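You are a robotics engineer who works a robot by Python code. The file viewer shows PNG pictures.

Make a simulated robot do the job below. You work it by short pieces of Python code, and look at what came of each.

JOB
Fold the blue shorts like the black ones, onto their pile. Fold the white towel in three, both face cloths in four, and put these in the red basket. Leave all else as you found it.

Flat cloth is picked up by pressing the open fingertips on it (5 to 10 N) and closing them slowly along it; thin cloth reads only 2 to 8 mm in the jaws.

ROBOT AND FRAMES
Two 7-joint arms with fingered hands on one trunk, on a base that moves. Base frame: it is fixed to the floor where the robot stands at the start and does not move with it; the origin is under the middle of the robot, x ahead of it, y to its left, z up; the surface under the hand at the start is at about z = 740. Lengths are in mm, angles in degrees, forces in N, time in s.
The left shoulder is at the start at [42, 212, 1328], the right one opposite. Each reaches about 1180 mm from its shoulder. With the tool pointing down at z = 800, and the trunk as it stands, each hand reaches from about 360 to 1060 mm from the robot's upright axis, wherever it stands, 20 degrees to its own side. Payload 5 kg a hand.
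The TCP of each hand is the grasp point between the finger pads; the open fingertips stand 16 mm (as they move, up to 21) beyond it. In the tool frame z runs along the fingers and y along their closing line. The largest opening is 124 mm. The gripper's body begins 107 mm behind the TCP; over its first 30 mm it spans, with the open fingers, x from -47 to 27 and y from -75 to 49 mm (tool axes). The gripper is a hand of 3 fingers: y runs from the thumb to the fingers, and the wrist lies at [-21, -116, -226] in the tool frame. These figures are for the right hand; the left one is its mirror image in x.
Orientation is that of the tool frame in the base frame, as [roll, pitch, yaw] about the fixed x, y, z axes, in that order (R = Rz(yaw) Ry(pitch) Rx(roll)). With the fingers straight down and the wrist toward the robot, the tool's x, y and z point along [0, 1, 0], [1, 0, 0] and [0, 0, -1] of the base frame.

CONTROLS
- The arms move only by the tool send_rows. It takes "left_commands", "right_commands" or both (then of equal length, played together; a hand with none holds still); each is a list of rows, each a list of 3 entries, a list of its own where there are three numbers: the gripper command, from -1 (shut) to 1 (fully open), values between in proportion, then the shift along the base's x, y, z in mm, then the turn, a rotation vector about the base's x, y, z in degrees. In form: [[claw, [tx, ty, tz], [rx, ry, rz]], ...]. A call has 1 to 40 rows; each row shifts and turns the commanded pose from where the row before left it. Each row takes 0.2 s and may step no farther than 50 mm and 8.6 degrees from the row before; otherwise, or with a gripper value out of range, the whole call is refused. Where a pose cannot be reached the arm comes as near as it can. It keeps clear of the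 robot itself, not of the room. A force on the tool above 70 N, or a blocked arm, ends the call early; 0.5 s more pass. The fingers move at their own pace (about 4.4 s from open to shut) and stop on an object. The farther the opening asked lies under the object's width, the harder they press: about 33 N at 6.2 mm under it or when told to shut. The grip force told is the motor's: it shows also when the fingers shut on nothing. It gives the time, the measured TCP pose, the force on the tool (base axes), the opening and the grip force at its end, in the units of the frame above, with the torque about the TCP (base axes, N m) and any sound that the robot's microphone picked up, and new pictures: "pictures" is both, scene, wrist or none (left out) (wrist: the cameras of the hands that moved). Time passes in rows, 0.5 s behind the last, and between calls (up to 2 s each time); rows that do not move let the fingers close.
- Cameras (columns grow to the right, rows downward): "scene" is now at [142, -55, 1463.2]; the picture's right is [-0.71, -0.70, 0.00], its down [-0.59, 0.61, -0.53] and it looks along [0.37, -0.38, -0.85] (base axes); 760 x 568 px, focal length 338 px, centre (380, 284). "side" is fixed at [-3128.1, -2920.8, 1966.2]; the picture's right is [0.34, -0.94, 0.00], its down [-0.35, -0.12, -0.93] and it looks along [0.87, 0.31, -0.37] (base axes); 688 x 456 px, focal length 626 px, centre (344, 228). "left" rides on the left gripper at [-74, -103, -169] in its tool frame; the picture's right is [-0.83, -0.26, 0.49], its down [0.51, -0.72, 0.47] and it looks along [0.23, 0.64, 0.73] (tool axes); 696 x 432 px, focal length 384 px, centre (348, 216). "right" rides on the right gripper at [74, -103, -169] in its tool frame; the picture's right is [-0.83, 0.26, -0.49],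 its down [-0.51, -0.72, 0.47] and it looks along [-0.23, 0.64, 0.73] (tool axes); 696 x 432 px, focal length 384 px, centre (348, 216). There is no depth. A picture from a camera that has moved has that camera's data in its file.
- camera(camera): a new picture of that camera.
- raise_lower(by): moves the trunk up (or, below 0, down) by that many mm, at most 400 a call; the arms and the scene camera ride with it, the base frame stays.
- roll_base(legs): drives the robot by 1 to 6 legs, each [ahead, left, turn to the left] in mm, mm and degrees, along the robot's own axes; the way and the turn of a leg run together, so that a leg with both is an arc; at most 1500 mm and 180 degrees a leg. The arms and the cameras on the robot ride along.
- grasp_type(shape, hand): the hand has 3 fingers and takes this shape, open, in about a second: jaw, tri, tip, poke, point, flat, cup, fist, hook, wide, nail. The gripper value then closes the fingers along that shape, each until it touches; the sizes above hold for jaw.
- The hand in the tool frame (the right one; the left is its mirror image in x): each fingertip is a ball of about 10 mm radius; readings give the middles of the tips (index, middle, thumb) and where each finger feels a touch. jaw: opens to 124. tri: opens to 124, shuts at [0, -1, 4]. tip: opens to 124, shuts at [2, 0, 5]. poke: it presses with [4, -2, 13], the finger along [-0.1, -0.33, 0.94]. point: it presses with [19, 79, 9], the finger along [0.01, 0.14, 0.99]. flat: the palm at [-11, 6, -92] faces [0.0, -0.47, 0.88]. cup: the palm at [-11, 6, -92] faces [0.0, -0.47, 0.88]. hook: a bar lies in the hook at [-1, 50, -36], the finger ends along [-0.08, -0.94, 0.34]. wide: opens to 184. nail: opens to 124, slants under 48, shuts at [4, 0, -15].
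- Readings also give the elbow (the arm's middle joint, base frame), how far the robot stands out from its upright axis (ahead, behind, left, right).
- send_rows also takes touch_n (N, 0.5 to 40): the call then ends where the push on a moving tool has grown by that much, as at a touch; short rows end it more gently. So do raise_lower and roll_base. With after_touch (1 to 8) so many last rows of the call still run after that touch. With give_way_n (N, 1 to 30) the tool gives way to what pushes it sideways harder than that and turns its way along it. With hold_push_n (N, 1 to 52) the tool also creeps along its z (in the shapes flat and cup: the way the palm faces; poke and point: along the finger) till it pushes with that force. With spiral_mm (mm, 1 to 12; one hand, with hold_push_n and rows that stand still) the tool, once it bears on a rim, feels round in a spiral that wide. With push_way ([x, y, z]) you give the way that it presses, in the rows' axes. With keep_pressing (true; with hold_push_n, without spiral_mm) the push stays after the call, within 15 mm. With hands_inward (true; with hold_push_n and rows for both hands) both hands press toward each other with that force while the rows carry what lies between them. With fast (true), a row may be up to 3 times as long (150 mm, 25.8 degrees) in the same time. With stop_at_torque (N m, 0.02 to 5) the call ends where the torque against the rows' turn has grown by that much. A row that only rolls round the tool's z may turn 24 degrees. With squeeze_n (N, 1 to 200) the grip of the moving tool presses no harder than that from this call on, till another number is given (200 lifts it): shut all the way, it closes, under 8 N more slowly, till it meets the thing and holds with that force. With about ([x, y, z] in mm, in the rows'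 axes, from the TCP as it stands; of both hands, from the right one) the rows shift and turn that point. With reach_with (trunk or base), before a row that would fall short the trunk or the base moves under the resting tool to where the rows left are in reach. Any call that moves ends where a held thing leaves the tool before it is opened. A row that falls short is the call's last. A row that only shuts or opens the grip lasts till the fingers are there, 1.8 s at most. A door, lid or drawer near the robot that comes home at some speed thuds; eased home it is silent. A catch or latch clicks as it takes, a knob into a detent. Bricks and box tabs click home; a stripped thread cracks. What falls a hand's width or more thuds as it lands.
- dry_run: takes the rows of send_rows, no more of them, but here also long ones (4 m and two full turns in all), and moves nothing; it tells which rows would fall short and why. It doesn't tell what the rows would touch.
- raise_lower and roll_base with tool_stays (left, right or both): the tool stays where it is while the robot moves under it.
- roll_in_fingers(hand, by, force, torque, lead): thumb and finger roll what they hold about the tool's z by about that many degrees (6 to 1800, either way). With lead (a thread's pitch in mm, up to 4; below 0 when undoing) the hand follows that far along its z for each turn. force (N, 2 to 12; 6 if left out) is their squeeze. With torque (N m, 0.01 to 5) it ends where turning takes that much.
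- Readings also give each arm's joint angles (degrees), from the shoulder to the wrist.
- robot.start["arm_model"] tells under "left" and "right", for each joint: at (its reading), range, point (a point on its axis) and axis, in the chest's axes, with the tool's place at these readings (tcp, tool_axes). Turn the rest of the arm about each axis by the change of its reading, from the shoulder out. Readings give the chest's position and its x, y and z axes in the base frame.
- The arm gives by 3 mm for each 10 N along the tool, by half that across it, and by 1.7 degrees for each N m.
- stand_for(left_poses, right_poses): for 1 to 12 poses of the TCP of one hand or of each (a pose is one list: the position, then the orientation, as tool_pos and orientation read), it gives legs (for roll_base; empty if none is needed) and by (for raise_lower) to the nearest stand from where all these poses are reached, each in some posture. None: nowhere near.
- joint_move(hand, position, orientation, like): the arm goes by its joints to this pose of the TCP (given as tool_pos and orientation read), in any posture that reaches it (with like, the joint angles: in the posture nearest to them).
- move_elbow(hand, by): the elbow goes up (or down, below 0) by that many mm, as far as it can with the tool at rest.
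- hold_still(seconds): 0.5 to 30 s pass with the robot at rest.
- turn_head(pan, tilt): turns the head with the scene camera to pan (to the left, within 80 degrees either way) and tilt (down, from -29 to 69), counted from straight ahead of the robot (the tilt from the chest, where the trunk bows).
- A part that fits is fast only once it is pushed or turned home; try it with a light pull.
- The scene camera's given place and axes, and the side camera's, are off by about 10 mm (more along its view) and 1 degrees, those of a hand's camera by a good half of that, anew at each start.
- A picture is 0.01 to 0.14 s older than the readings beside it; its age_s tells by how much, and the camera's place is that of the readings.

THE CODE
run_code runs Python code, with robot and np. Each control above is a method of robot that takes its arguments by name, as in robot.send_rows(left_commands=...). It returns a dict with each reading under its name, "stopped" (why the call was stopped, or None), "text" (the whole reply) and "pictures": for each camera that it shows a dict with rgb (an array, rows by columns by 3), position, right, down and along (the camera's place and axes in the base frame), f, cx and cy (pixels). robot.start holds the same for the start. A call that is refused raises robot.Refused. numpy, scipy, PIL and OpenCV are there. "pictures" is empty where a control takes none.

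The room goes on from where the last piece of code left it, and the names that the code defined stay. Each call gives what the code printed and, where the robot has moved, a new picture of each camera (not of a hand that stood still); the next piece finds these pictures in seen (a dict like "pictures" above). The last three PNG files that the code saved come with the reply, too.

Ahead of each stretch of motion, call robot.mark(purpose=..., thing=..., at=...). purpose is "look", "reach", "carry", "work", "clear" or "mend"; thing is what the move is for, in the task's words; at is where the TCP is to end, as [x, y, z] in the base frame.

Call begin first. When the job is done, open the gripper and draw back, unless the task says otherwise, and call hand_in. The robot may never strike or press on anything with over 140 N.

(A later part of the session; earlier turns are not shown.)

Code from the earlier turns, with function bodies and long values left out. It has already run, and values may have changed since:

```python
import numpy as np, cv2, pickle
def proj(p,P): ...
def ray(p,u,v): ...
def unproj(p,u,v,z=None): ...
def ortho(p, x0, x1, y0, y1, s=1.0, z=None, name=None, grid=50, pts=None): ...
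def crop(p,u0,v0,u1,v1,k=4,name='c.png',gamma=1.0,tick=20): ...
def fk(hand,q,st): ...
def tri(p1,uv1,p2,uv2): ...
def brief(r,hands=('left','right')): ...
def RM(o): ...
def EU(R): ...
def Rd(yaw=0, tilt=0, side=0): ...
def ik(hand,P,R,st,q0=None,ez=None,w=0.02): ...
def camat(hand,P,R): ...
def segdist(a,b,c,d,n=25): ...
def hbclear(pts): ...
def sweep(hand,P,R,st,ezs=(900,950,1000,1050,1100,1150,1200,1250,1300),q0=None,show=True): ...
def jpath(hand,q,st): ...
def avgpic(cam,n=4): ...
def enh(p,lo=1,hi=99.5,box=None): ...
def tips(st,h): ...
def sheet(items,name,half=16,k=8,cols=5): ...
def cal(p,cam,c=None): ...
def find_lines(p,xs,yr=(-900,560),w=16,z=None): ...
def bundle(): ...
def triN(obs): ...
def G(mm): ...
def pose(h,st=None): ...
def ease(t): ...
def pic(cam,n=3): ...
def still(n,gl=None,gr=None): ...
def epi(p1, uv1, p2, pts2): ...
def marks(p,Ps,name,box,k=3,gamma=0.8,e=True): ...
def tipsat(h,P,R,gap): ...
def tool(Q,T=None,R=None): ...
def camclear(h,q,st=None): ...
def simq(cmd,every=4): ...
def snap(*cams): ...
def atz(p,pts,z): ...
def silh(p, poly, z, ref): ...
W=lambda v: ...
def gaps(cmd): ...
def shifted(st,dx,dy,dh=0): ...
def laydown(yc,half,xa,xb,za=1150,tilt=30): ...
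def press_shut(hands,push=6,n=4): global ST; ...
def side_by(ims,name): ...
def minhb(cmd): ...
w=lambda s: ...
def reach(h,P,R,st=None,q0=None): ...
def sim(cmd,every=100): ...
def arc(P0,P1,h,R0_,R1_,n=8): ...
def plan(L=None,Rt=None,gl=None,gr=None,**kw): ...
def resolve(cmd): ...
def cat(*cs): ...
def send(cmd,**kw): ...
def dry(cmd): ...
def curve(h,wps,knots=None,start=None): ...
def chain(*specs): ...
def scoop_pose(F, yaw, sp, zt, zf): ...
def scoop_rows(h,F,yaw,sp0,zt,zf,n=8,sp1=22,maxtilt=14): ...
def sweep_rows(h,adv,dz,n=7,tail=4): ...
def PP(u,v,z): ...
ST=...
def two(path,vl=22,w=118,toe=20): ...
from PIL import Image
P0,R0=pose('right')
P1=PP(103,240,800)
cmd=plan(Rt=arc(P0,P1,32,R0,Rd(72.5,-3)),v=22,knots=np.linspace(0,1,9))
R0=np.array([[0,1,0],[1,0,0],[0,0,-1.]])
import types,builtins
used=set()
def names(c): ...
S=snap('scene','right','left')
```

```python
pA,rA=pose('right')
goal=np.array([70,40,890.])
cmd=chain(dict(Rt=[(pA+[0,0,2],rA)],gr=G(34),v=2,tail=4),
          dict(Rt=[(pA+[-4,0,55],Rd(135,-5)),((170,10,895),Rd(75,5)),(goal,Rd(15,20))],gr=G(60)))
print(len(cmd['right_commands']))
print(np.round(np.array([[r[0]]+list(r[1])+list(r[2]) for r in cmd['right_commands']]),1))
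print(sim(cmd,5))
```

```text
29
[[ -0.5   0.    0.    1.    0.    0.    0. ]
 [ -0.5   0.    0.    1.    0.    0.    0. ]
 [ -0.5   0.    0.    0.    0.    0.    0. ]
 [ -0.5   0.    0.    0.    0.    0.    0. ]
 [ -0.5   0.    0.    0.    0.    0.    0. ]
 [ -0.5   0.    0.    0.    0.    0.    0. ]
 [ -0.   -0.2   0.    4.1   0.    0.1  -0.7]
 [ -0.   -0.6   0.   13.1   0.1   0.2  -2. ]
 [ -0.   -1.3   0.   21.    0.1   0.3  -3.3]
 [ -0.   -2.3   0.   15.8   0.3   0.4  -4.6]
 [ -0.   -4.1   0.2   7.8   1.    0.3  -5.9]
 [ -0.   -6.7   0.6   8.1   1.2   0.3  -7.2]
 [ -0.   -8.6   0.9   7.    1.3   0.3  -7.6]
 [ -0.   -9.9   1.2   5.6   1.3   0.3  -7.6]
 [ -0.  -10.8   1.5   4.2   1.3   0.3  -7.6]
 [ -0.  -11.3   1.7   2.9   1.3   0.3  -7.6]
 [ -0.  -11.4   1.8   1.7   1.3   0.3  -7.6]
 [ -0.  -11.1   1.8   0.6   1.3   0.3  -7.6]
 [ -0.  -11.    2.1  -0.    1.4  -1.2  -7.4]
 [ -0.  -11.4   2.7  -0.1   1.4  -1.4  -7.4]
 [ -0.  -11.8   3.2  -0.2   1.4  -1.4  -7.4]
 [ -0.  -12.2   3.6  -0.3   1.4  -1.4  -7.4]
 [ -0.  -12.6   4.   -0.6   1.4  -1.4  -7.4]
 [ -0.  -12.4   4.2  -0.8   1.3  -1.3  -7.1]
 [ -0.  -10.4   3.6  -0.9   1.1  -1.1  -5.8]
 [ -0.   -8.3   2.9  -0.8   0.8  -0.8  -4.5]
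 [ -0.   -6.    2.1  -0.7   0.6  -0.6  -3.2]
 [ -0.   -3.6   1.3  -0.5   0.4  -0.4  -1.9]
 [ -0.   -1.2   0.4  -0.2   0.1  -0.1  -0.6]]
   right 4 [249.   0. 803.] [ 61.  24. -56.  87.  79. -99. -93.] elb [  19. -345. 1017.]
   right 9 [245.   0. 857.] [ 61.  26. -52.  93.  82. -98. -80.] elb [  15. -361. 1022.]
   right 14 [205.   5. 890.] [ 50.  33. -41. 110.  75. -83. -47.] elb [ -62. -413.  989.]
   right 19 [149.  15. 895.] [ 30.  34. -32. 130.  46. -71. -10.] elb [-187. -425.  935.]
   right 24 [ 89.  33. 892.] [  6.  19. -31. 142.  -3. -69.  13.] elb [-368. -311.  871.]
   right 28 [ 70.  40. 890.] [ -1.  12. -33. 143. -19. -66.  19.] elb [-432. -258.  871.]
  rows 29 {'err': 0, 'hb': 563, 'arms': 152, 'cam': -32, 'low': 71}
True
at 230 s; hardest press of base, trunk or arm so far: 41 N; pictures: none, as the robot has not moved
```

```python
goal=np.array([130,25,895.])
cmd=chain(dict(Rt=[(pA+[0,0,2],rA)],gr=G(34),v=2,tail=3),
          dict(Rt=[(pA+[-4,0,55],Rd(135,-5)),((190,10,895),Rd(85,3)),(goal,Rd(45,12))],gr=G(50)))
if sim(cmd):
    robot.mark(purpose='clear',thing='blue shorts',at=[float(x) for x in goal])
    send(cmd)
    S=snap('scene','right','left'); crop(S[0],280,170,490,380,k=4,name='c.png',gamma=0.8)
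    Image.fromarray(S[2]['rgb']).save('l.png')
```

```text
right 22 [130.  25. 895.] [ 21.  29. -30. 135.  28. -70.   3.] elb [-247. -391.  903.]
  rows 23 {'err': 0, 'hb': 567, 'arms': 183, 'cam': -32, 'low': 105}
t 235.0 stopped: None | base [-348.8, 38.9, -0.3] chest [-324.0, 37.5, 1332.5]
  right pos [130.8, 25.1, 894.7] ori [168.1, -0.3, 135.4] F [-0.2, 0.2, -0.3] gap 48.5 gf 0.1 elb [-234.9, -409.0, 913.9] q [23.3, 31.6, -32.4, 135.1, 29.1, -68.7, 5.9]
  > right joints allow a turn about the tool's z of: [80.0, -270.0]
  > hardest press of base, trunk or arm so far: 41 N
  > stops so far: 1
at 235 s; hardest press of base, trunk or arm so far: 41 N; pictures: scene, right, side, c.png, l.png
```

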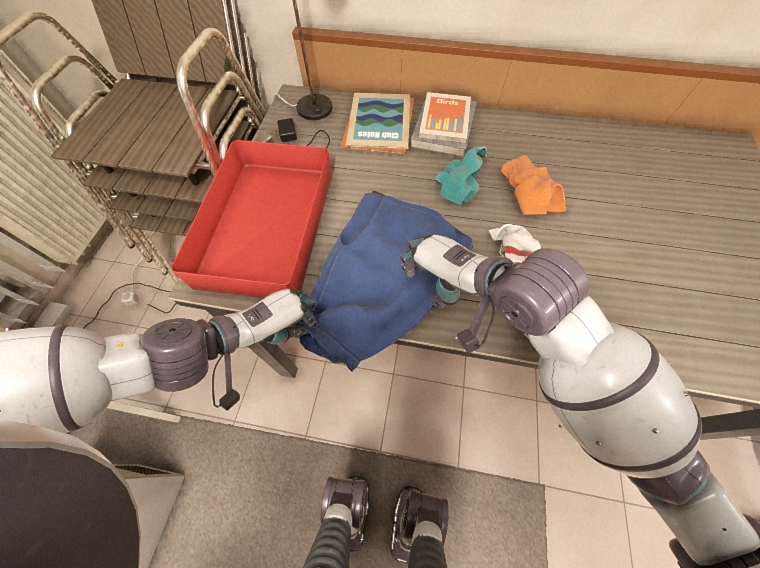

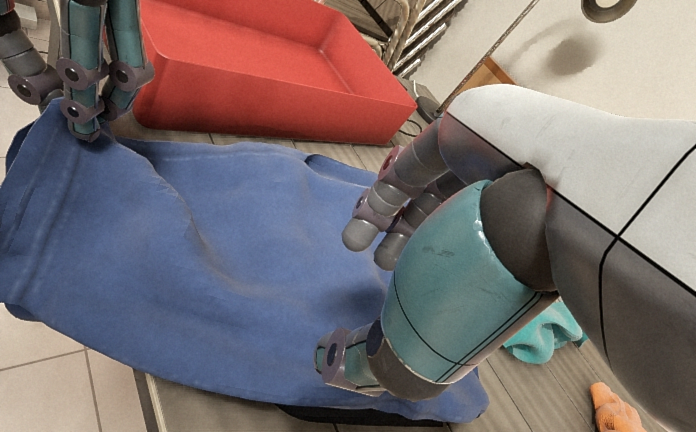

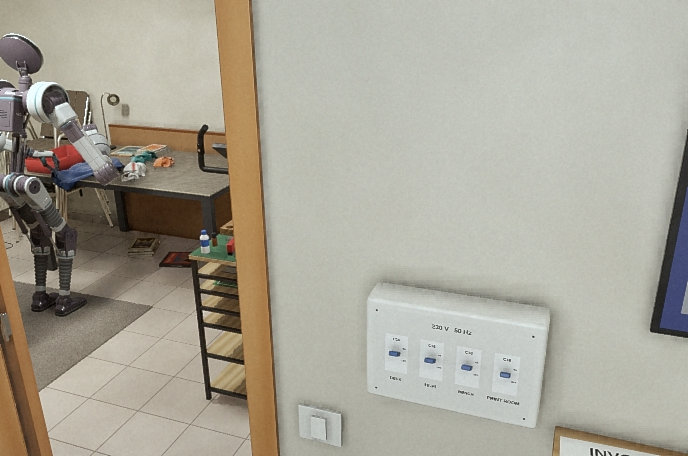

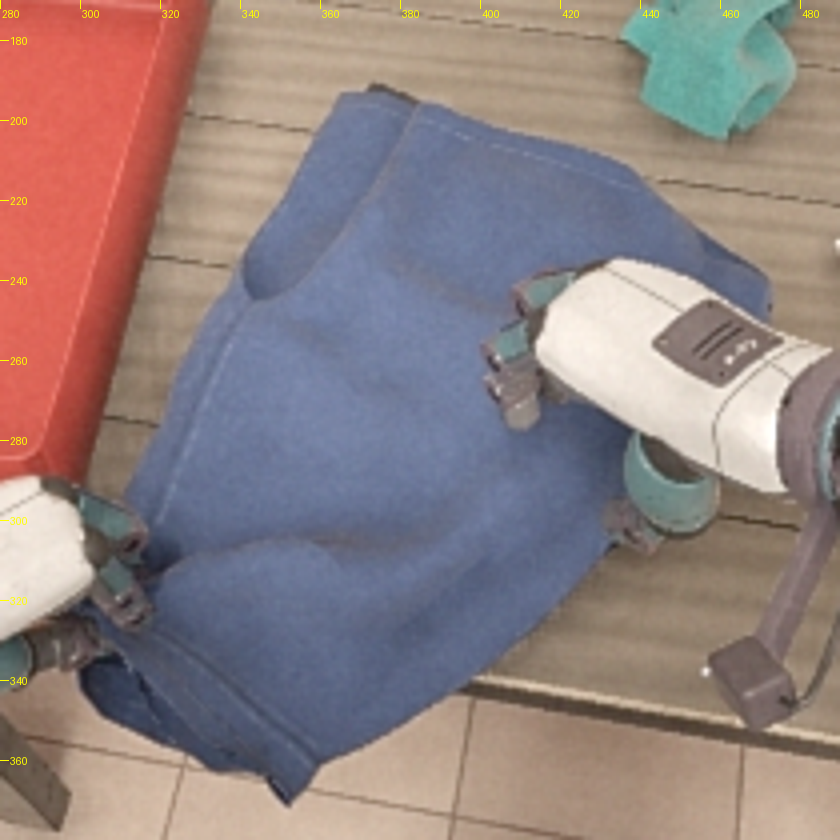

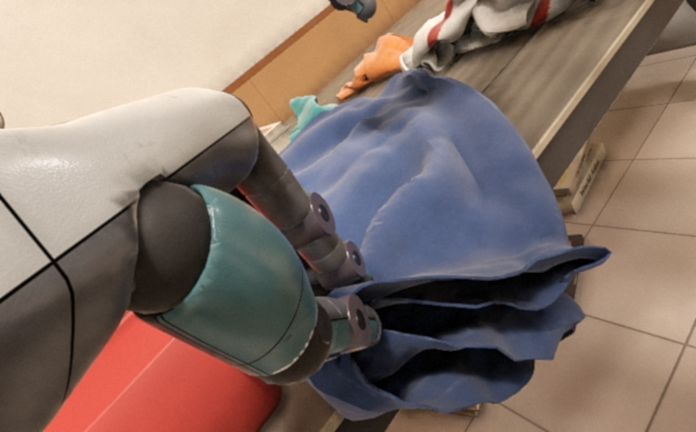

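```python
S=snap('scene','right','left')
brief(ST)
pile=[PP(0,0,763),PP(0,264,763),PP(190,277,763),PP(256,183,763),PP(256,0,763)]
ortho(S[0],-80,560,-200,380,s=1.5,z=778,name='o.png',pts=pile)
Image.fromarray(S[2]['rgb']).resize((1392,864),Image.LANCZOS).save('l.png')
Image.fromarray(S[1]['rgb']).resize((1392,864),Image.LANCZOS).save('r.png')
```

```text
t 235.0 stopped: None | base [-348.8, 38.9, -0.3] chest [-324.0, 37.5, 1332.5]
  left pos [55.7, 250.3, 800.2] ori [157.8, -0.3, 52.6] F [0.0, -0.2, -0.4] gap 0.0 gf 33.4 elb [-318.0, 701.9, 1167.0] q [2.8, 73.5, -38.5, 131.6, -25.1, -19.0, 72.1]
  right pos [130.8, 25.1, 894.7] ori [168.1, -0.3, 135.4] F [-0.2, 0.2, -0.3] gap 48.5 gf 0.1 elb [-234.9, -409.0, 913.9] q [23.3, 31.6, -32.4, 135.1, 29.1, -68.7, 5.9]
  > right joints allow a turn about the tool's z of: [80.0, -270.0]
  > hardest press of base, trunk or arm so far: 41 N
  > stops so far: 1
at 235 s; hardest press of base, trunk or arm so far: 41 N; pictures: o.png, l.png, r.png
```

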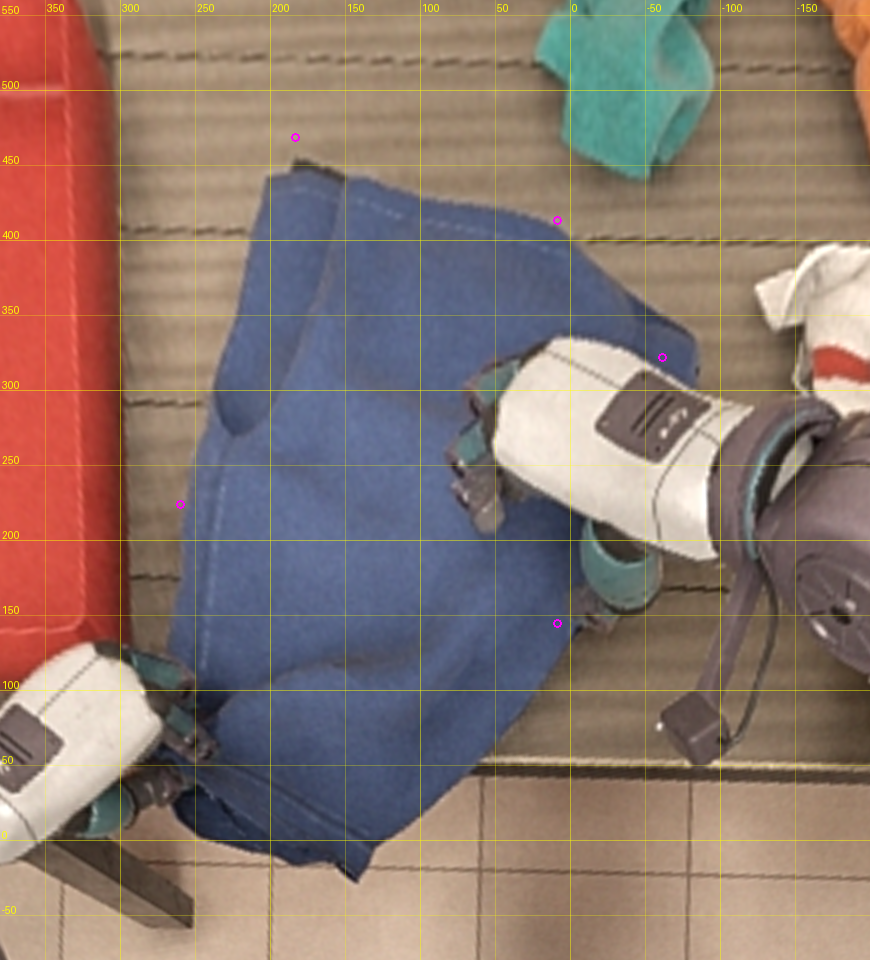

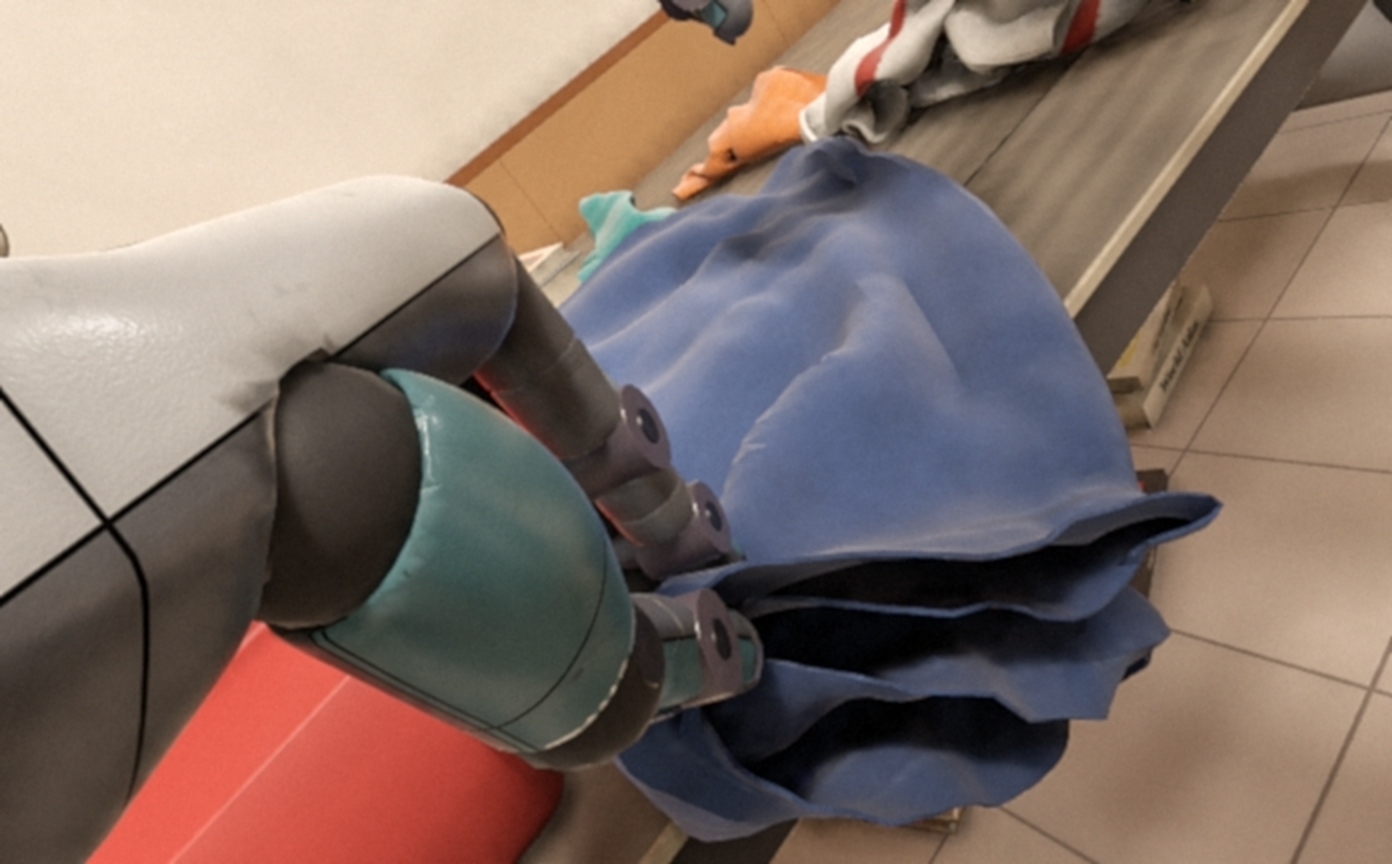

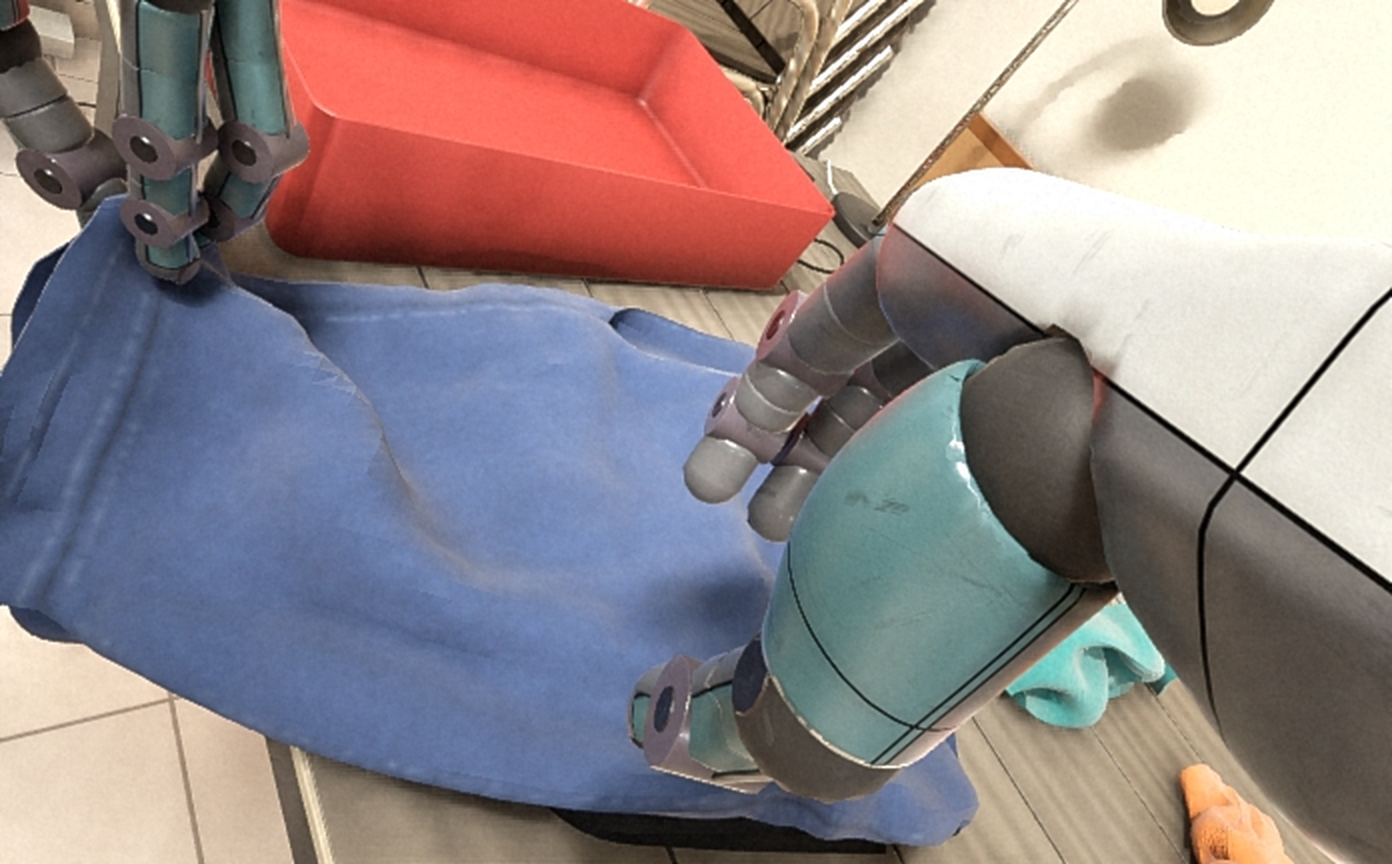

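```python
crop(S[0],290,300,400,385,k=9,name='c.png',gamma=0.6,tick=10)
crop(S[2],380,220,640,432,k=4,name='l.png',gamma=0.6,tick=20)
print(triN([(S[0],(352.5,371)),(S[2],(609,252.5))]))
for uv in [(552,359),(583,315),(532,368),(500,400),(530,308),(350,419)]:
    o=np.array(S[2]['position']); d=ray(S[2],*uv)
    d=d[1] if isinstance(d,tuple) else d
    print(uv,[ (np.round(o+d/np.linalg.norm(d)*t).tolist(), np.round(proj(S[0],o+d/np.linalg.norm(d)*t)).tolist()) for t in (230,260,290,320)])
```

```text
(array([-20.5, 145.8, 740. ]), [[0.1, 1.1], [-4.8, -0.4]])
Traceback (most recent call last):
  File "code93", line 7, in <module>
    print(uv,[ (np.round(o+d/np.linalg.norm(d)*t).tolist(), np.round(proj(S[0],o+d/np.linalg.norm(d)*t)).tolist()) for t in (230,260,290,320)])
                                                            ~~~~~~~~^^^^^^^^^^^^^^^^^^^^^^^^^^^^^^^^^^^^
ValueError: setting an array element with a sequence. The requested array has an inhomogeneous shape after 1 dimensions. The detected shape was (2,) + inhomogeneous part.
at 235 s; hardest press of base, trunk or arm so far: 41 N; pictures: c.png, l.png
```

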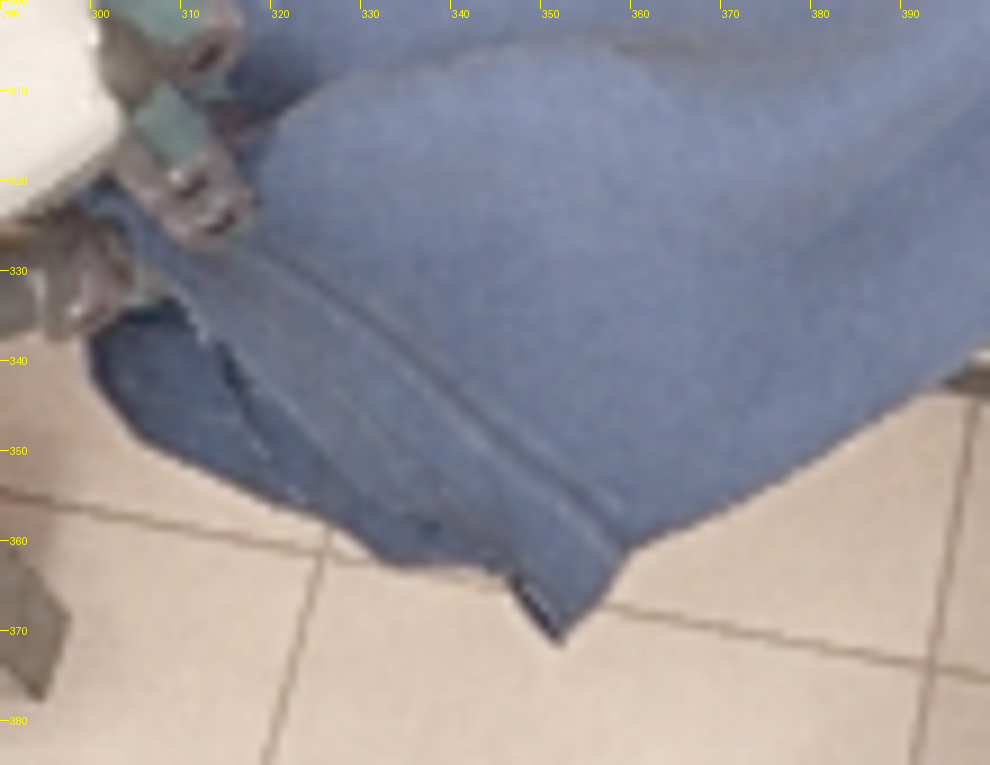

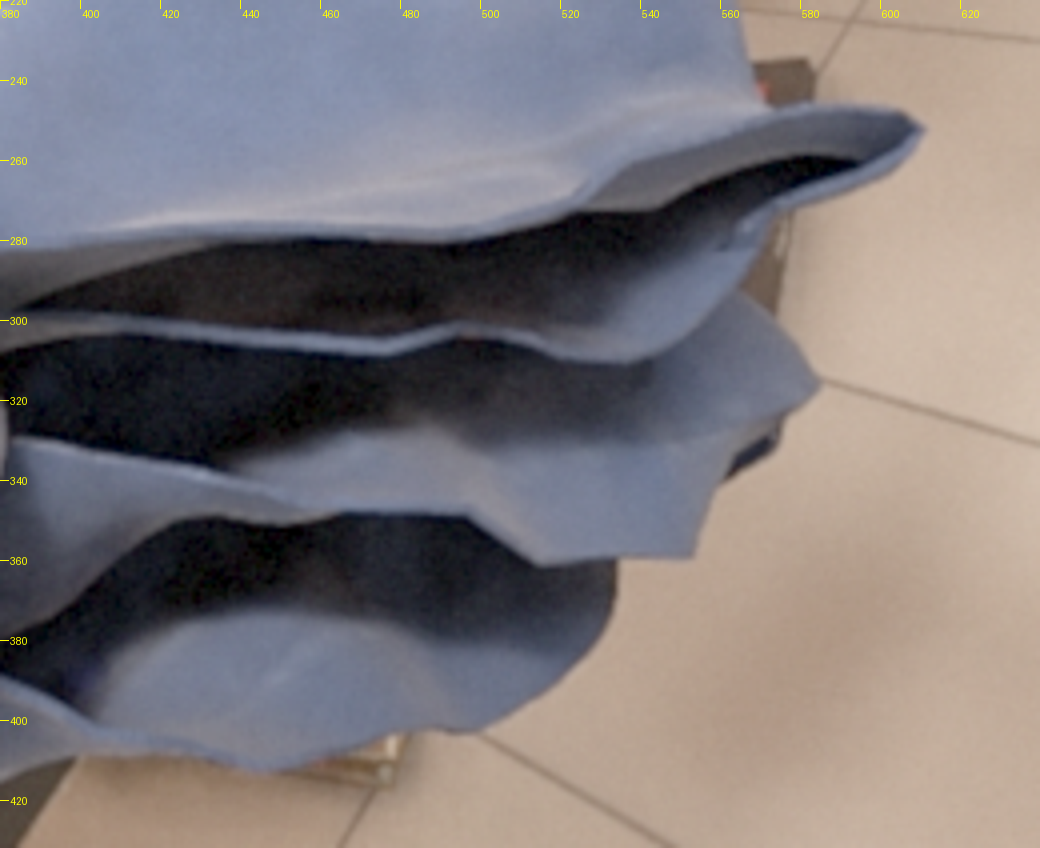

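```python
def alongray(p,uv,ts):
    o=np.array(p['position']); d=np.array(p['along'])+np.array(p['right'])*(uv[0]-p['cx'])/p['f']+np.array(p['down'])*(uv[1]-p['cy'])/p['f']; d/=np.linalg.norm(d)
    return [o+d*t for t in ts]
print(S[2]['position'],S[1]['position'],S[0]['position'])
for uv in [(610,252),(553,359),(515,361),(584,315),(573,332),(532,368),(498,402),(445,412),(535,310),(350,419)]:
    print(uv)
    for q in alongray(S[2],uv,(260,285,310,335,360)):
        print('   ',np.round(q),np.round(proj(S[0],q)[0]),np.round(proj(S[1],q)[0]))
crop(S[1],0,120,120,340,k=5,name='r.png',gamma=0.6,tick=20)
```

```text
[-115.53209257  287.99804231  917.73284255] [ -18.54396892  -22.7969998  1035.44435415] [-181.78921486   56.09439223 1455.39996007]
(610, 252)
    [-18. 137. 730.] [357. 373.] [-31. 311.]
    [ -8. 123. 712.] [365. 371.] [ -8. 340.]
    [  1. 108. 694.] [373. 370.] [ 13. 367.]
    [ 10.  94. 676.] [380. 369.] [ 32. 391.]
    [ 20.  79. 658.] [386. 368.] [ 49. 413.]
(553, 359)
    [ -3. 197. 702.] [333. 365.] [ -9. 254.]
    [  8. 188. 681.] [339. 363.] [ 11. 276.]
    [ 18. 180. 660.] [345. 362.] [ 28. 295.]
    [ 29. 171. 639.] [350. 360.] [ 44. 313.]
    [ 40. 162. 618.] [355. 359.] [ 58. 328.]
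(515, 361)
    [ 13. 209. 706.] [329. 357.] [ 17. 236.]
    [ 25. 201. 685.] [335. 355.] [ 36. 256.]
    [ 37. 194. 665.] [340. 353.] [ 54. 274.]
    [ 50. 186. 645.] [345. 351.] [ 70. 290.]
    [ 62. 178. 624.] [350. 349.] [ 84. 305.]
(584, 315)
    [-12. 170. 711.] [344. 370.] [-21. 281.]
    [ -2. 158. 691.] [351. 368.] [ -0. 305.]
    [  8. 147. 671.] [357. 367.] [ 18. 328.]
    [ 18. 135. 651.] [363. 366.] [ 35. 348.]
    [ 28. 124. 631.] [369. 365.] [ 51. 366.]
(573, 332)
    [ -9. 180. 707.] [340. 368.] [-16. 271.]
    [  2. 169. 687.] [346. 367.] [  4. 294.]
    [ 12. 159. 666.] [352. 365.] [ 22. 315.]
    [ 22. 148. 646.] [358. 364.] [ 38. 334.]
    [ 32. 138. 626.] [363. 363.] [ 53. 352.]
(532, 368)
    [  4. 207. 702.] [330. 361.] [  3. 242.]
    [ 16. 199. 681.] [335. 359.] [ 23. 263.]
    [ 27. 192. 660.] [340. 357.] [ 40. 281.]
    [ 39. 184. 639.] [345. 356.] [ 55. 297.]
    [ 51. 176. 619.] [350. 354.] [ 70. 312.]
(498, 402)
    [ 13. 233. 699.] [320. 356.] [ 14. 217.]
    [ 26. 228. 678.] [325. 353.] [ 33. 236.]
    [ 38. 222. 657.] [329. 351.] [ 49. 252.]
    [ 51. 217. 636.] [334. 349.] [ 64. 267.]
    [ 63. 212. 615.] [338. 348.] [ 78. 280.]
(445, 412)
    [ 33. 255. 707.] [312. 345.] [ 41. 190.]
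    [ 47. 252. 687.] [316. 342.] [ 59. 207.]
    [ 62. 249. 666.] [320. 339.] [ 75. 222.]
    [ 76. 246. 646.] [324. 337.] [ 90. 235.]
    [ 90. 243. 626.] [328. 334.] [103. 247.]
(535, 310)
    [ 10. 179. 718.] [341. 358.] [ 18. 260.]
    [ 22. 169. 699.] [348. 356.] [ 39. 282.]
    [ 34. 158. 679.] [354. 354.] [ 58. 302.]
    [ 46. 148. 660.] [360. 352.] [ 75. 320.]
    [ 59. 137. 641.] [365. 351.] [ 91. 337.]
(350, 419)
    [ 66. 293. 732.] [297. 325.] [ 81. 142.]
    [ 84. 294. 714.] [301. 321.] [100. 156.]
    [101. 294. 696.] [304. 317.] [116. 168.]
    [119. 295. 678.] [307. 313.] [130. 179.]
    [136. 295. 660.] [310. 310.] [144. 189.]
at 235 s; hardest press of base, trunk or arm so far: 41 N; pictures: r.png
```

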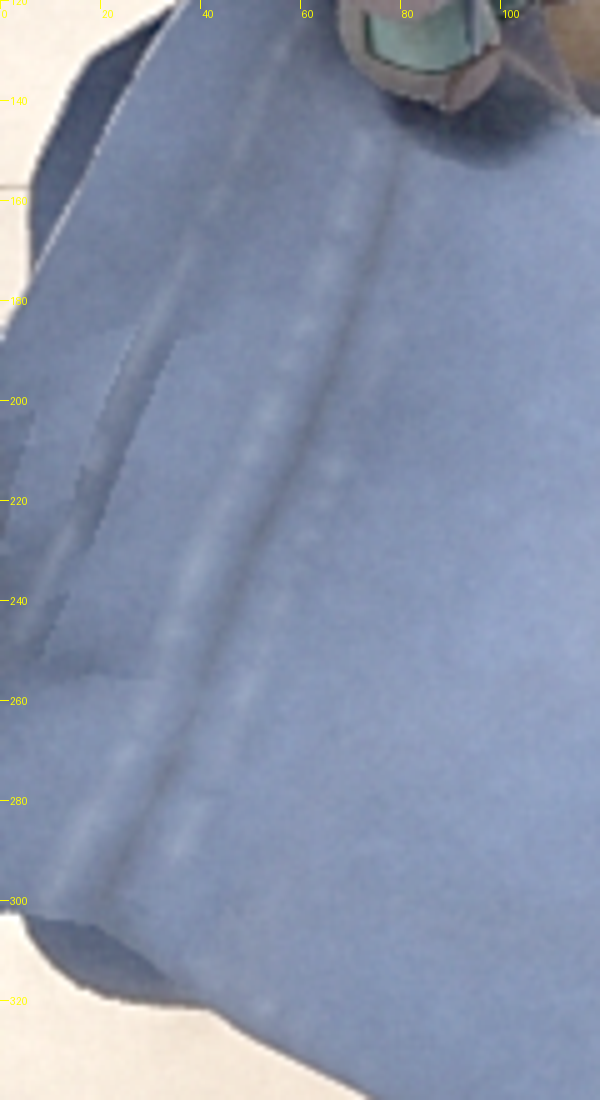

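```python
for yw,tl in [(60,80),(50,75),(60,70),(70,80),(45,80)]:
    print(yw,tl,reach('right',np.array([12,160,732.]),Rd(yw,tl)))
print([ (j['range']) for j in robot.start['arm_model']['right']['joints']] if 'joints' in robot.start['arm_model']['right'] else robot.start['arm_model']['right'])
print([l for l in ST['text'].split('\n') if 'stands out' in l or 'ahead' in l])
print(ST.keys())
```

```text
right [ 12. 160. 732.] [ 14.  27. -57.  88.   6.  54.   6.] err 0.0 0.0 elb [-316. -365.  886.] wr [-91. -60. 657.] cam 95 hb 672
60 80 [ 13.74517215  27.0867772  -56.9313864   88.02997025   6.44915232
  53.86886211   5.87944988]
   right [ 12. 160. 732.] [  6.  25. -51.  93.   9.  45.  -3.] err 0.0 0.0 elb [-374. -351.  886.] wr [-131.  -44.  679.] cam 96 hb 706
50 75 [  5.90205103  24.94056974 -50.81201738  93.43985003   9.32521867
  45.29142629  -2.87347476]
   right [ 12. 160. 732.] [ 13.  31. -57.  96.   8.  39.   5.] err 0.0 0.0 elb [-319. -394.  900.] wr [-95. -68. 700.] cam 99 hb 644
60 70 [ 13.25709235  30.96792173 -57.49047596  96.13682572   8.24851309
  39.4470556    4.76815461]
   right [ 12. 160. 732.] [ 21.  29. -63.  86.   4.  57.  14.] err 0.0 0.0 elb [-265. -381.  895.] wr [-51. -75. 657.] cam 85 hb 641
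70 80 [ 20.84765199  29.34750141 -62.77220893  85.88142166   3.84405149
  56.56055973  14.05650865]
   right [ 12. 160. 732.] [  4.  21. -49.  90.   9.  52.  -6.] err 0.0 0.0 elb [-391. -321.  878.] wr [-144.  -26.  657.] cam 95 hb 742
45 80 [  3.83758403  21.01243462 -48.5032073   89.56362505   9.20172487
  52.45388702  -6.01857047]
{'at': [-6.2, 105.99, -20.56, 103.94, 53.41, -9.66, 52.64], 'range': [[-66.0, 170.0], [-23.0, 147.0], [-147.0, 147.0], [2.0, 144.0], [-164.0, 164.0], [-115.0, 115.0], [-172.0, 172.0]], 'point': [[20.0, -128.0, 0.0], [20.0, -211.7, 0.0], [24.3, -349.7, 39.3], [66.3, -675.1, 115.4], [196.8, -690.0, 51.9], [455.3, -648.6, -95.2], [500.0, -648.3, -127.2]], 'axis': [[0.0, -1.0, 0.0], [-0.9942, 0.0, 0.1079], [0.0297, -0.9613, 0.2739], [0.4463, 0.258, 0.8569], [0.8609, 0.1377, -0.4898], [0.4622, -0.614, 0.6397], [0.813, 0.0054, -0.5823]], 'slides': [False, False, False, False, False, False, False], 'tcp': [633.2, -625.5, -275.5], 'tool_axes': [[0.001, 0.9999, 0.0106], [0.9543, -0.0041, 0.2988], [0.2989, 0.0098, -0.9542]]}
['stands out: [550.0, 260.0, 760.0, 540.0]']
dict_keys(['stopped', 'text', 'time_s', 'left_tool_pos', 'left_orientation', 'left_force', 'left_moment', 'left_finger_gap', 'left_grasp_force', 'left_shape', 'left_fingertips', 'left_joint angles', 'left_elbow', 'right_tool_pos', 'right_orientation', 'right_force', 'right_moment', 'right_finger_gap', 'right_grasp_force', 'right_shape', 'right_fingertips', 'right_joint angles', 'right_elbow', "right joints allow a turn about the tool's z of", 'trunk travel left (down, up)', 'robot x, y, heading', 'stands out', 'chest position', 'chest axes', 'head pan, tilt', 'hardest press of base, trunk or arm so far', 'stops so far', 'pictures'])
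at 235 s; hardest press of base, trunk or arm so far: 41 N; pictures: none, as the robot has not moved
```

```python
pre=np.array([-36,78,735.])
cmd=plan(Rt=[((30,35,875),Rd(52,42)),((-35,55,800),Rd(58,68)),(pre,Rd(60,78))],gr=1.0)
if sim(cmd,3):
    robot.mark(purpose='reach',thing='blue shorts',at=[12,160,735])
    send(cmd)
    S=snap('scene','right','left'); crop(S[0],290,290,440,440,k=6,name='c.png',gamma=0.7,tick=10)
    Image.fromarray(S[2]['rgb']).resize((1392,864),Image.LANCZOS).save('l.png')
    Image.fromarray(S[1]['rgb']).resize((1392,864),Image.LANCZOS).save('r.png')
```

```text
right 2 [ 90.  27. 891.] [ 12.  36. -30. 139.  28. -50.   2.] elb [-315. -443.  929.]
   right 5 [ 18.  37. 870.] [ -1.  47. -36. 134.  28.  -5.  -6.] elb [-390. -510.  994.]
   right 8 [-35.  55. 799.] [  5.  46. -53. 112.  16.  38.  -1.] elb [-363. -500.  979.]
   right 11 [-36.  78. 735.] [ 10.  38. -58.  94.  11.  57.   3.] elb [-340. -441.  929.]
  rows 12 {'err': 0, 'hb': 550, 'arms': 155, 'cam': 64, 'low': -127}
at 235 s; hardest press of base, trunk or arm so far: 41 N; pictures: none, as the robot has not moved
```

```python
from scipy.spatial.transform import Rotation as Rot
def poses_of(cmd,h):
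    p_,r_=pose(h); p_=np.array(p_,float); out=[]
    for row in cmd.get(h+'_commands',[]):
        p_=p_+np.array(row[1]); r_=Rot.from_rotvec(np.radians(row[2])).as_matrix()@r_; out.append((p_.copy(),r_.copy()))
    return out
def boxd(p_,lo,hi): return np.linalg.norm(np.maximum(0,np.maximum(np.array(lo)-p_,p_-np.array(hi))))
def handpts(h,gap=124):
    m=1 if h=='right' else -1; g=gap/2+10
    return [((0,-g,3),10,'thumb'),((9*m,g,4),10,'index'),((-16*m,g,4),10,'middle'),((0,-max(g,45),-60),22,'thumbmid'),((-4*m,max(g,35),-55),24,'fingmid'),((-10*m,-15,-125),55,'body'),((-21*m,-116,-226),62,'wrist'),((74*m,-103,-169),25,'cam'),((-15*m,-65,-175),48,'neck')]
BOXES={'table':((52,-925,690),(900,590,738)),'basket':((116,299,738),(535,566,830))}
def tclear(cmd,h,gap=124,boxes=('table','basket')):
    res={}
    for i,(p_,r_) in enumerate(poses_of(cmd,h)):
        for q_,rad,nm in handpts(h,gap):
            for b in boxes:
                d_=boxd(p_+r_@np.array(q_),*BOXES[b])-rad
                if (b,nm) not in res or d_<res[(b,nm)][0]: res[(b,nm)]=(round(d_),i)
    o=sorted(res.items(),key=lambda kv:kv[1][0])[:5]; print('  clear',h,o); return o[0][1][0]
if tclear(cmd,'right')>15:
    robot.mark(purpose='reach',thing='blue shorts',at=[12,160,735])
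    send(cmd)
    S=snap('scene','right','left'); crop(S[0],290,290,440,440,k=6,name='c.png',gamma=0.7,tick=10)
    Image.fromarray(S[2]['rgb']).resize((1392,864),Image.LANCZOS).save('l.png')
    Image.fromarray(S[1]['rgb']).resize((1392,864),Image.LANCZOS).save('r.png')
```

```text
clear right [(('table', 'middle'), (83, 11)), (('table', 'thumb'), (86, 10)), (('table', 'body'), (87, 11)), (('table', 'index'), (99, 11)), (('table', 'thumbmid'), (104, 11))]
t 237.8 stopped: None | base [-348.8, 38.9, -0.3] chest [-324.1, 37.5, 1332.5]
  right pos [-36.1, 77.5, 734.4] ori [101.7, -0.1, 149.6] F [-0.2, 0.1, -0.1] gap 116.9 gf 0.1 elb [-332.2, -443.9, 931.1] q [11.4, 38.1, -60.6, 94.0, 13.5, 57.4, 0.6]
  > right joints allow a turn about the tool's z of: [150.0, -120.0]
  > hardest press of base, trunk or arm so far: 41 N
  > stops so far: 1
at 238 s; hardest press of base, trunk or arm so far: 41 N; pictures: scene, right, side, c.png, l.png, r.png
```

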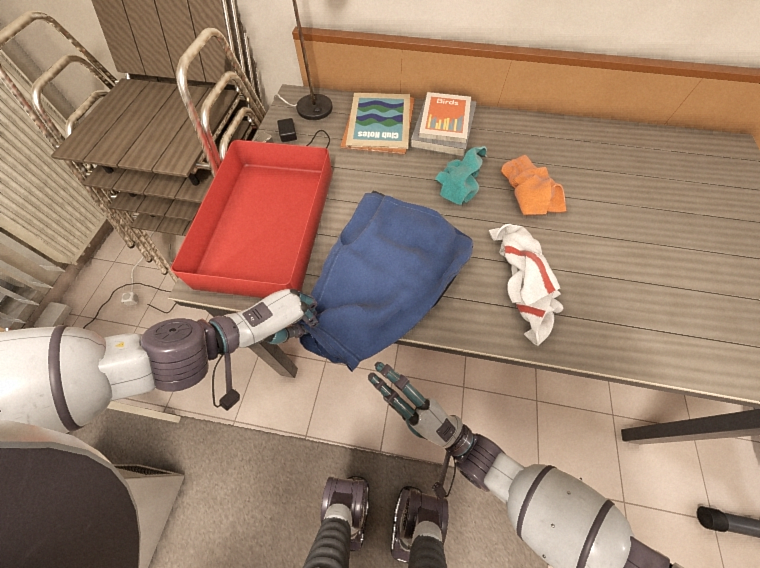

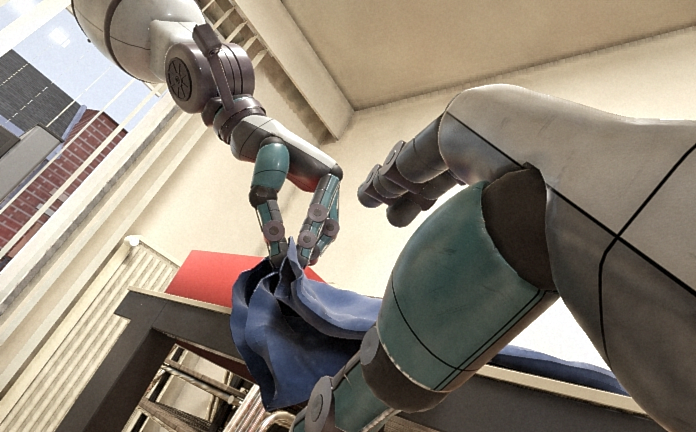

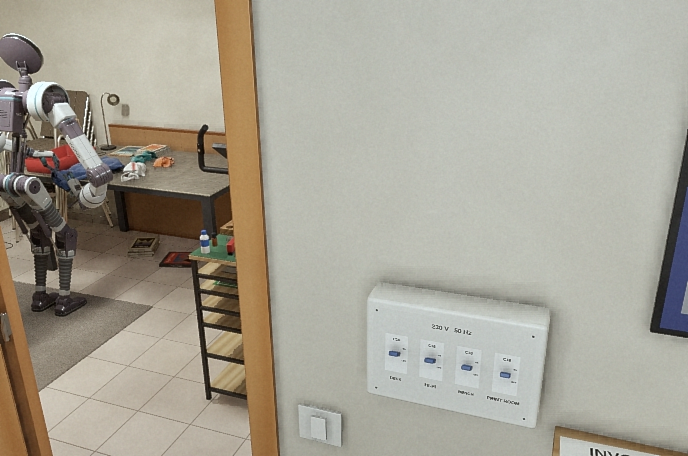

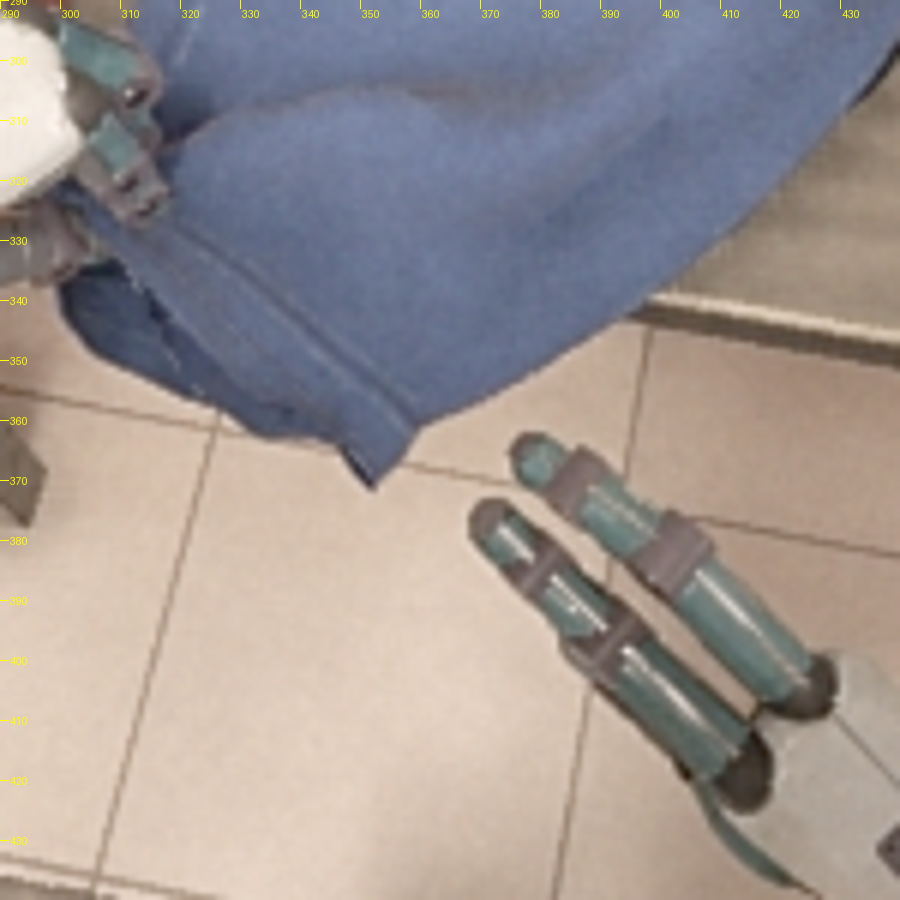

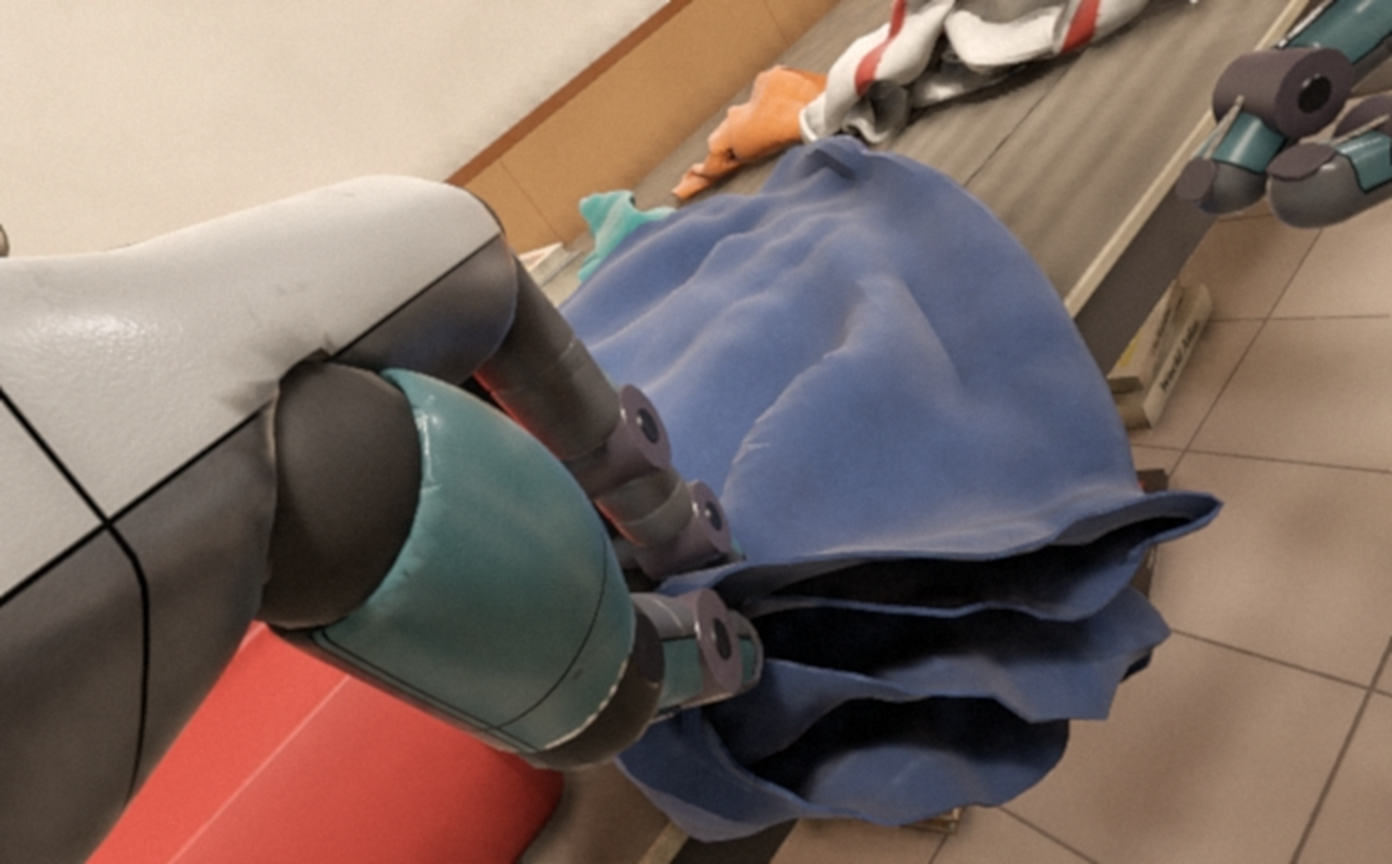

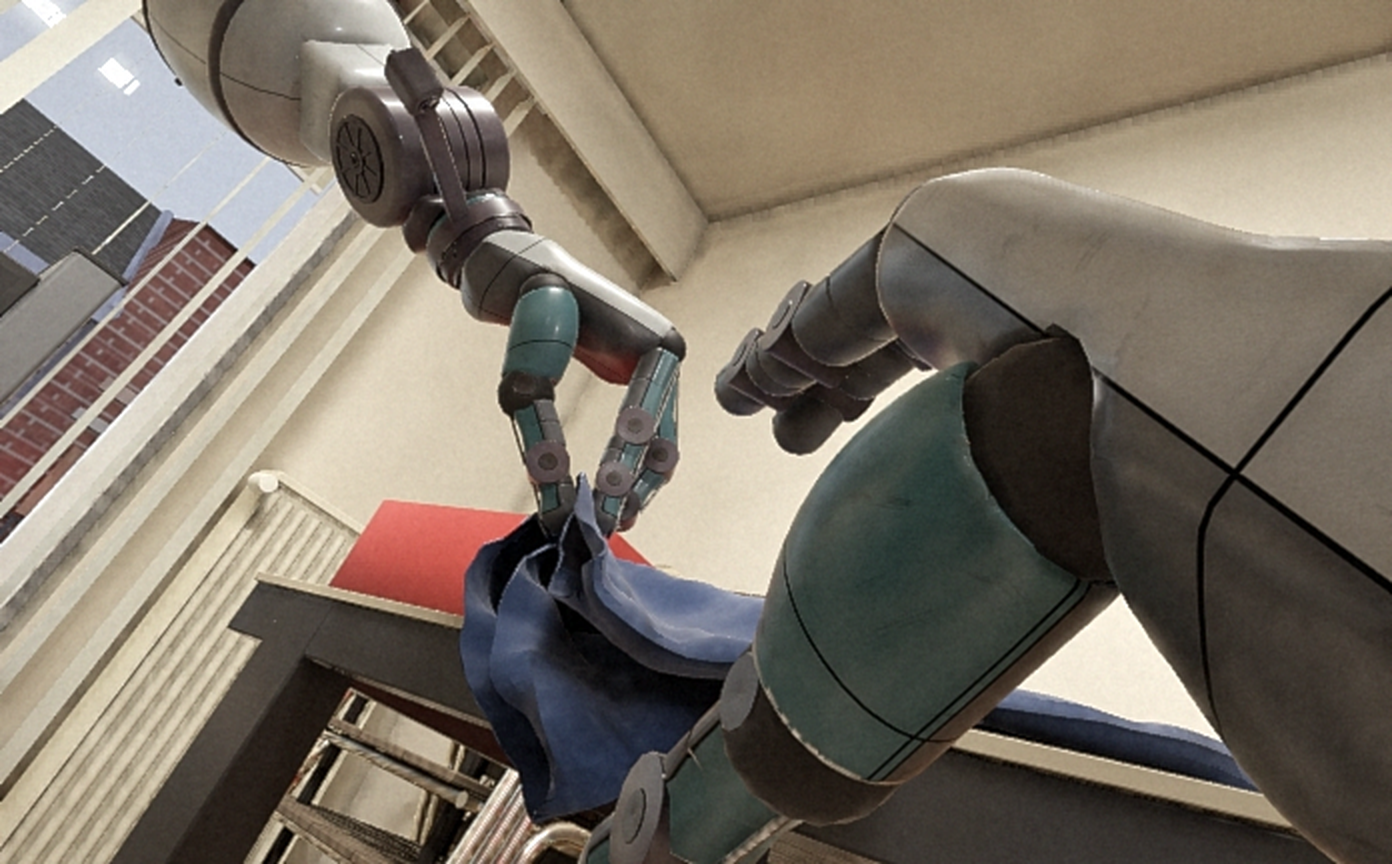

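```python
crop(S[1],210,220,390,432,k=5,name='r.png',gamma=0.55,tick=20)
print('top',triN([(S[0],(352,371.5)),(S[2],(610,252)),(S[1],(291.5,237))]))
print('low',triN([(S[2],(584,315)),(S[1],(266,410))]))
for uv in [(584,315),(573,332),(553,359),(515,361),(498,402),(535,310)]:
    print(uv)
    for q in alongray(S[2],uv,(230,250,270,290,310,330,350)):
        print('   ',np.round(q),np.round(proj(S[1],q)[0]))
```

```text
top (array([-30.5, 151.7, 762.9]), [[-4.1, 2.2], [-0.6, -19.5], [0.5, 10.4]])
low (array([  9.1, 145.8, 666.5]), [[1.5, 2.8], [3.1, -0.9]])
(584, 315)
    [-24. 183. 735.] [251. 283.]
    [-16. 174. 719.] [255. 310.]
    [ -8. 165. 703.] [260. 338.]
    [  0. 156. 687.] [265. 368.]
    [  8. 147. 671.] [271. 401.]
    [ 16. 138. 655.] [277. 435.]
    [ 24. 128. 639.] [283. 472.]
(573, 332)
    [-21. 192. 731.] [243. 288.]
    [-13. 184. 715.] [246. 315.]
    [ -5. 176. 699.] [250. 343.]
    [  4. 167. 683.] [254. 373.]
    [ 12. 159. 666.] [259. 404.]
    [ 20. 151. 650.] [263. 438.]
    [ 28. 142. 634.] [268. 474.]
(553, 359)
    [-16. 208. 726.] [231. 294.]
    [ -8. 201. 710.] [234. 321.]
    [  1. 194. 693.] [236. 348.]
    [ 10. 187. 677.] [238. 377.]
    [ 18. 180. 660.] [241. 408.]
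    [ 27. 173. 643.] [244. 440.]
    [ 36. 166. 627.] [246. 474.]
(515, 361)
    [ -2. 218. 730.] [238. 297.]
    [  8. 212. 714.] [241. 322.]
    [ 18. 206. 698.] [244. 348.]
    [ 27. 200. 681.] [246. 375.]
    [ 37. 194. 665.] [250. 403.]
    [ 47. 188. 649.] [253. 432.]
    [ 57. 181. 632.] [256. 462.]
(498, 402)
    [ -1. 239. 724.] [219. 301.]
    [  9. 235. 707.] [220. 325.]
    [ 18. 231. 690.] [221. 351.]
    [ 28. 227. 674.] [222. 377.]
    [ 38. 222. 657.] [222. 403.]
    [ 48. 218. 640.] [223. 431.]
    [ 58. 214. 623.] [224. 459.]
(535, 310)
    [ -4. 192. 741.] [264. 287.]
    [  5. 183. 726.] [269. 312.]
    [ 15. 175. 710.] [275. 339.]
    [ 25. 167. 695.] [282. 366.]
    [ 34. 158. 679.] [288. 395.]
    [ 44. 150. 664.] [295. 425.]
    [ 54. 141. 649.] [302. 457.]
at 238 s; hardest press of base, trunk or arm so far: 41 N; pictures: r.png
```

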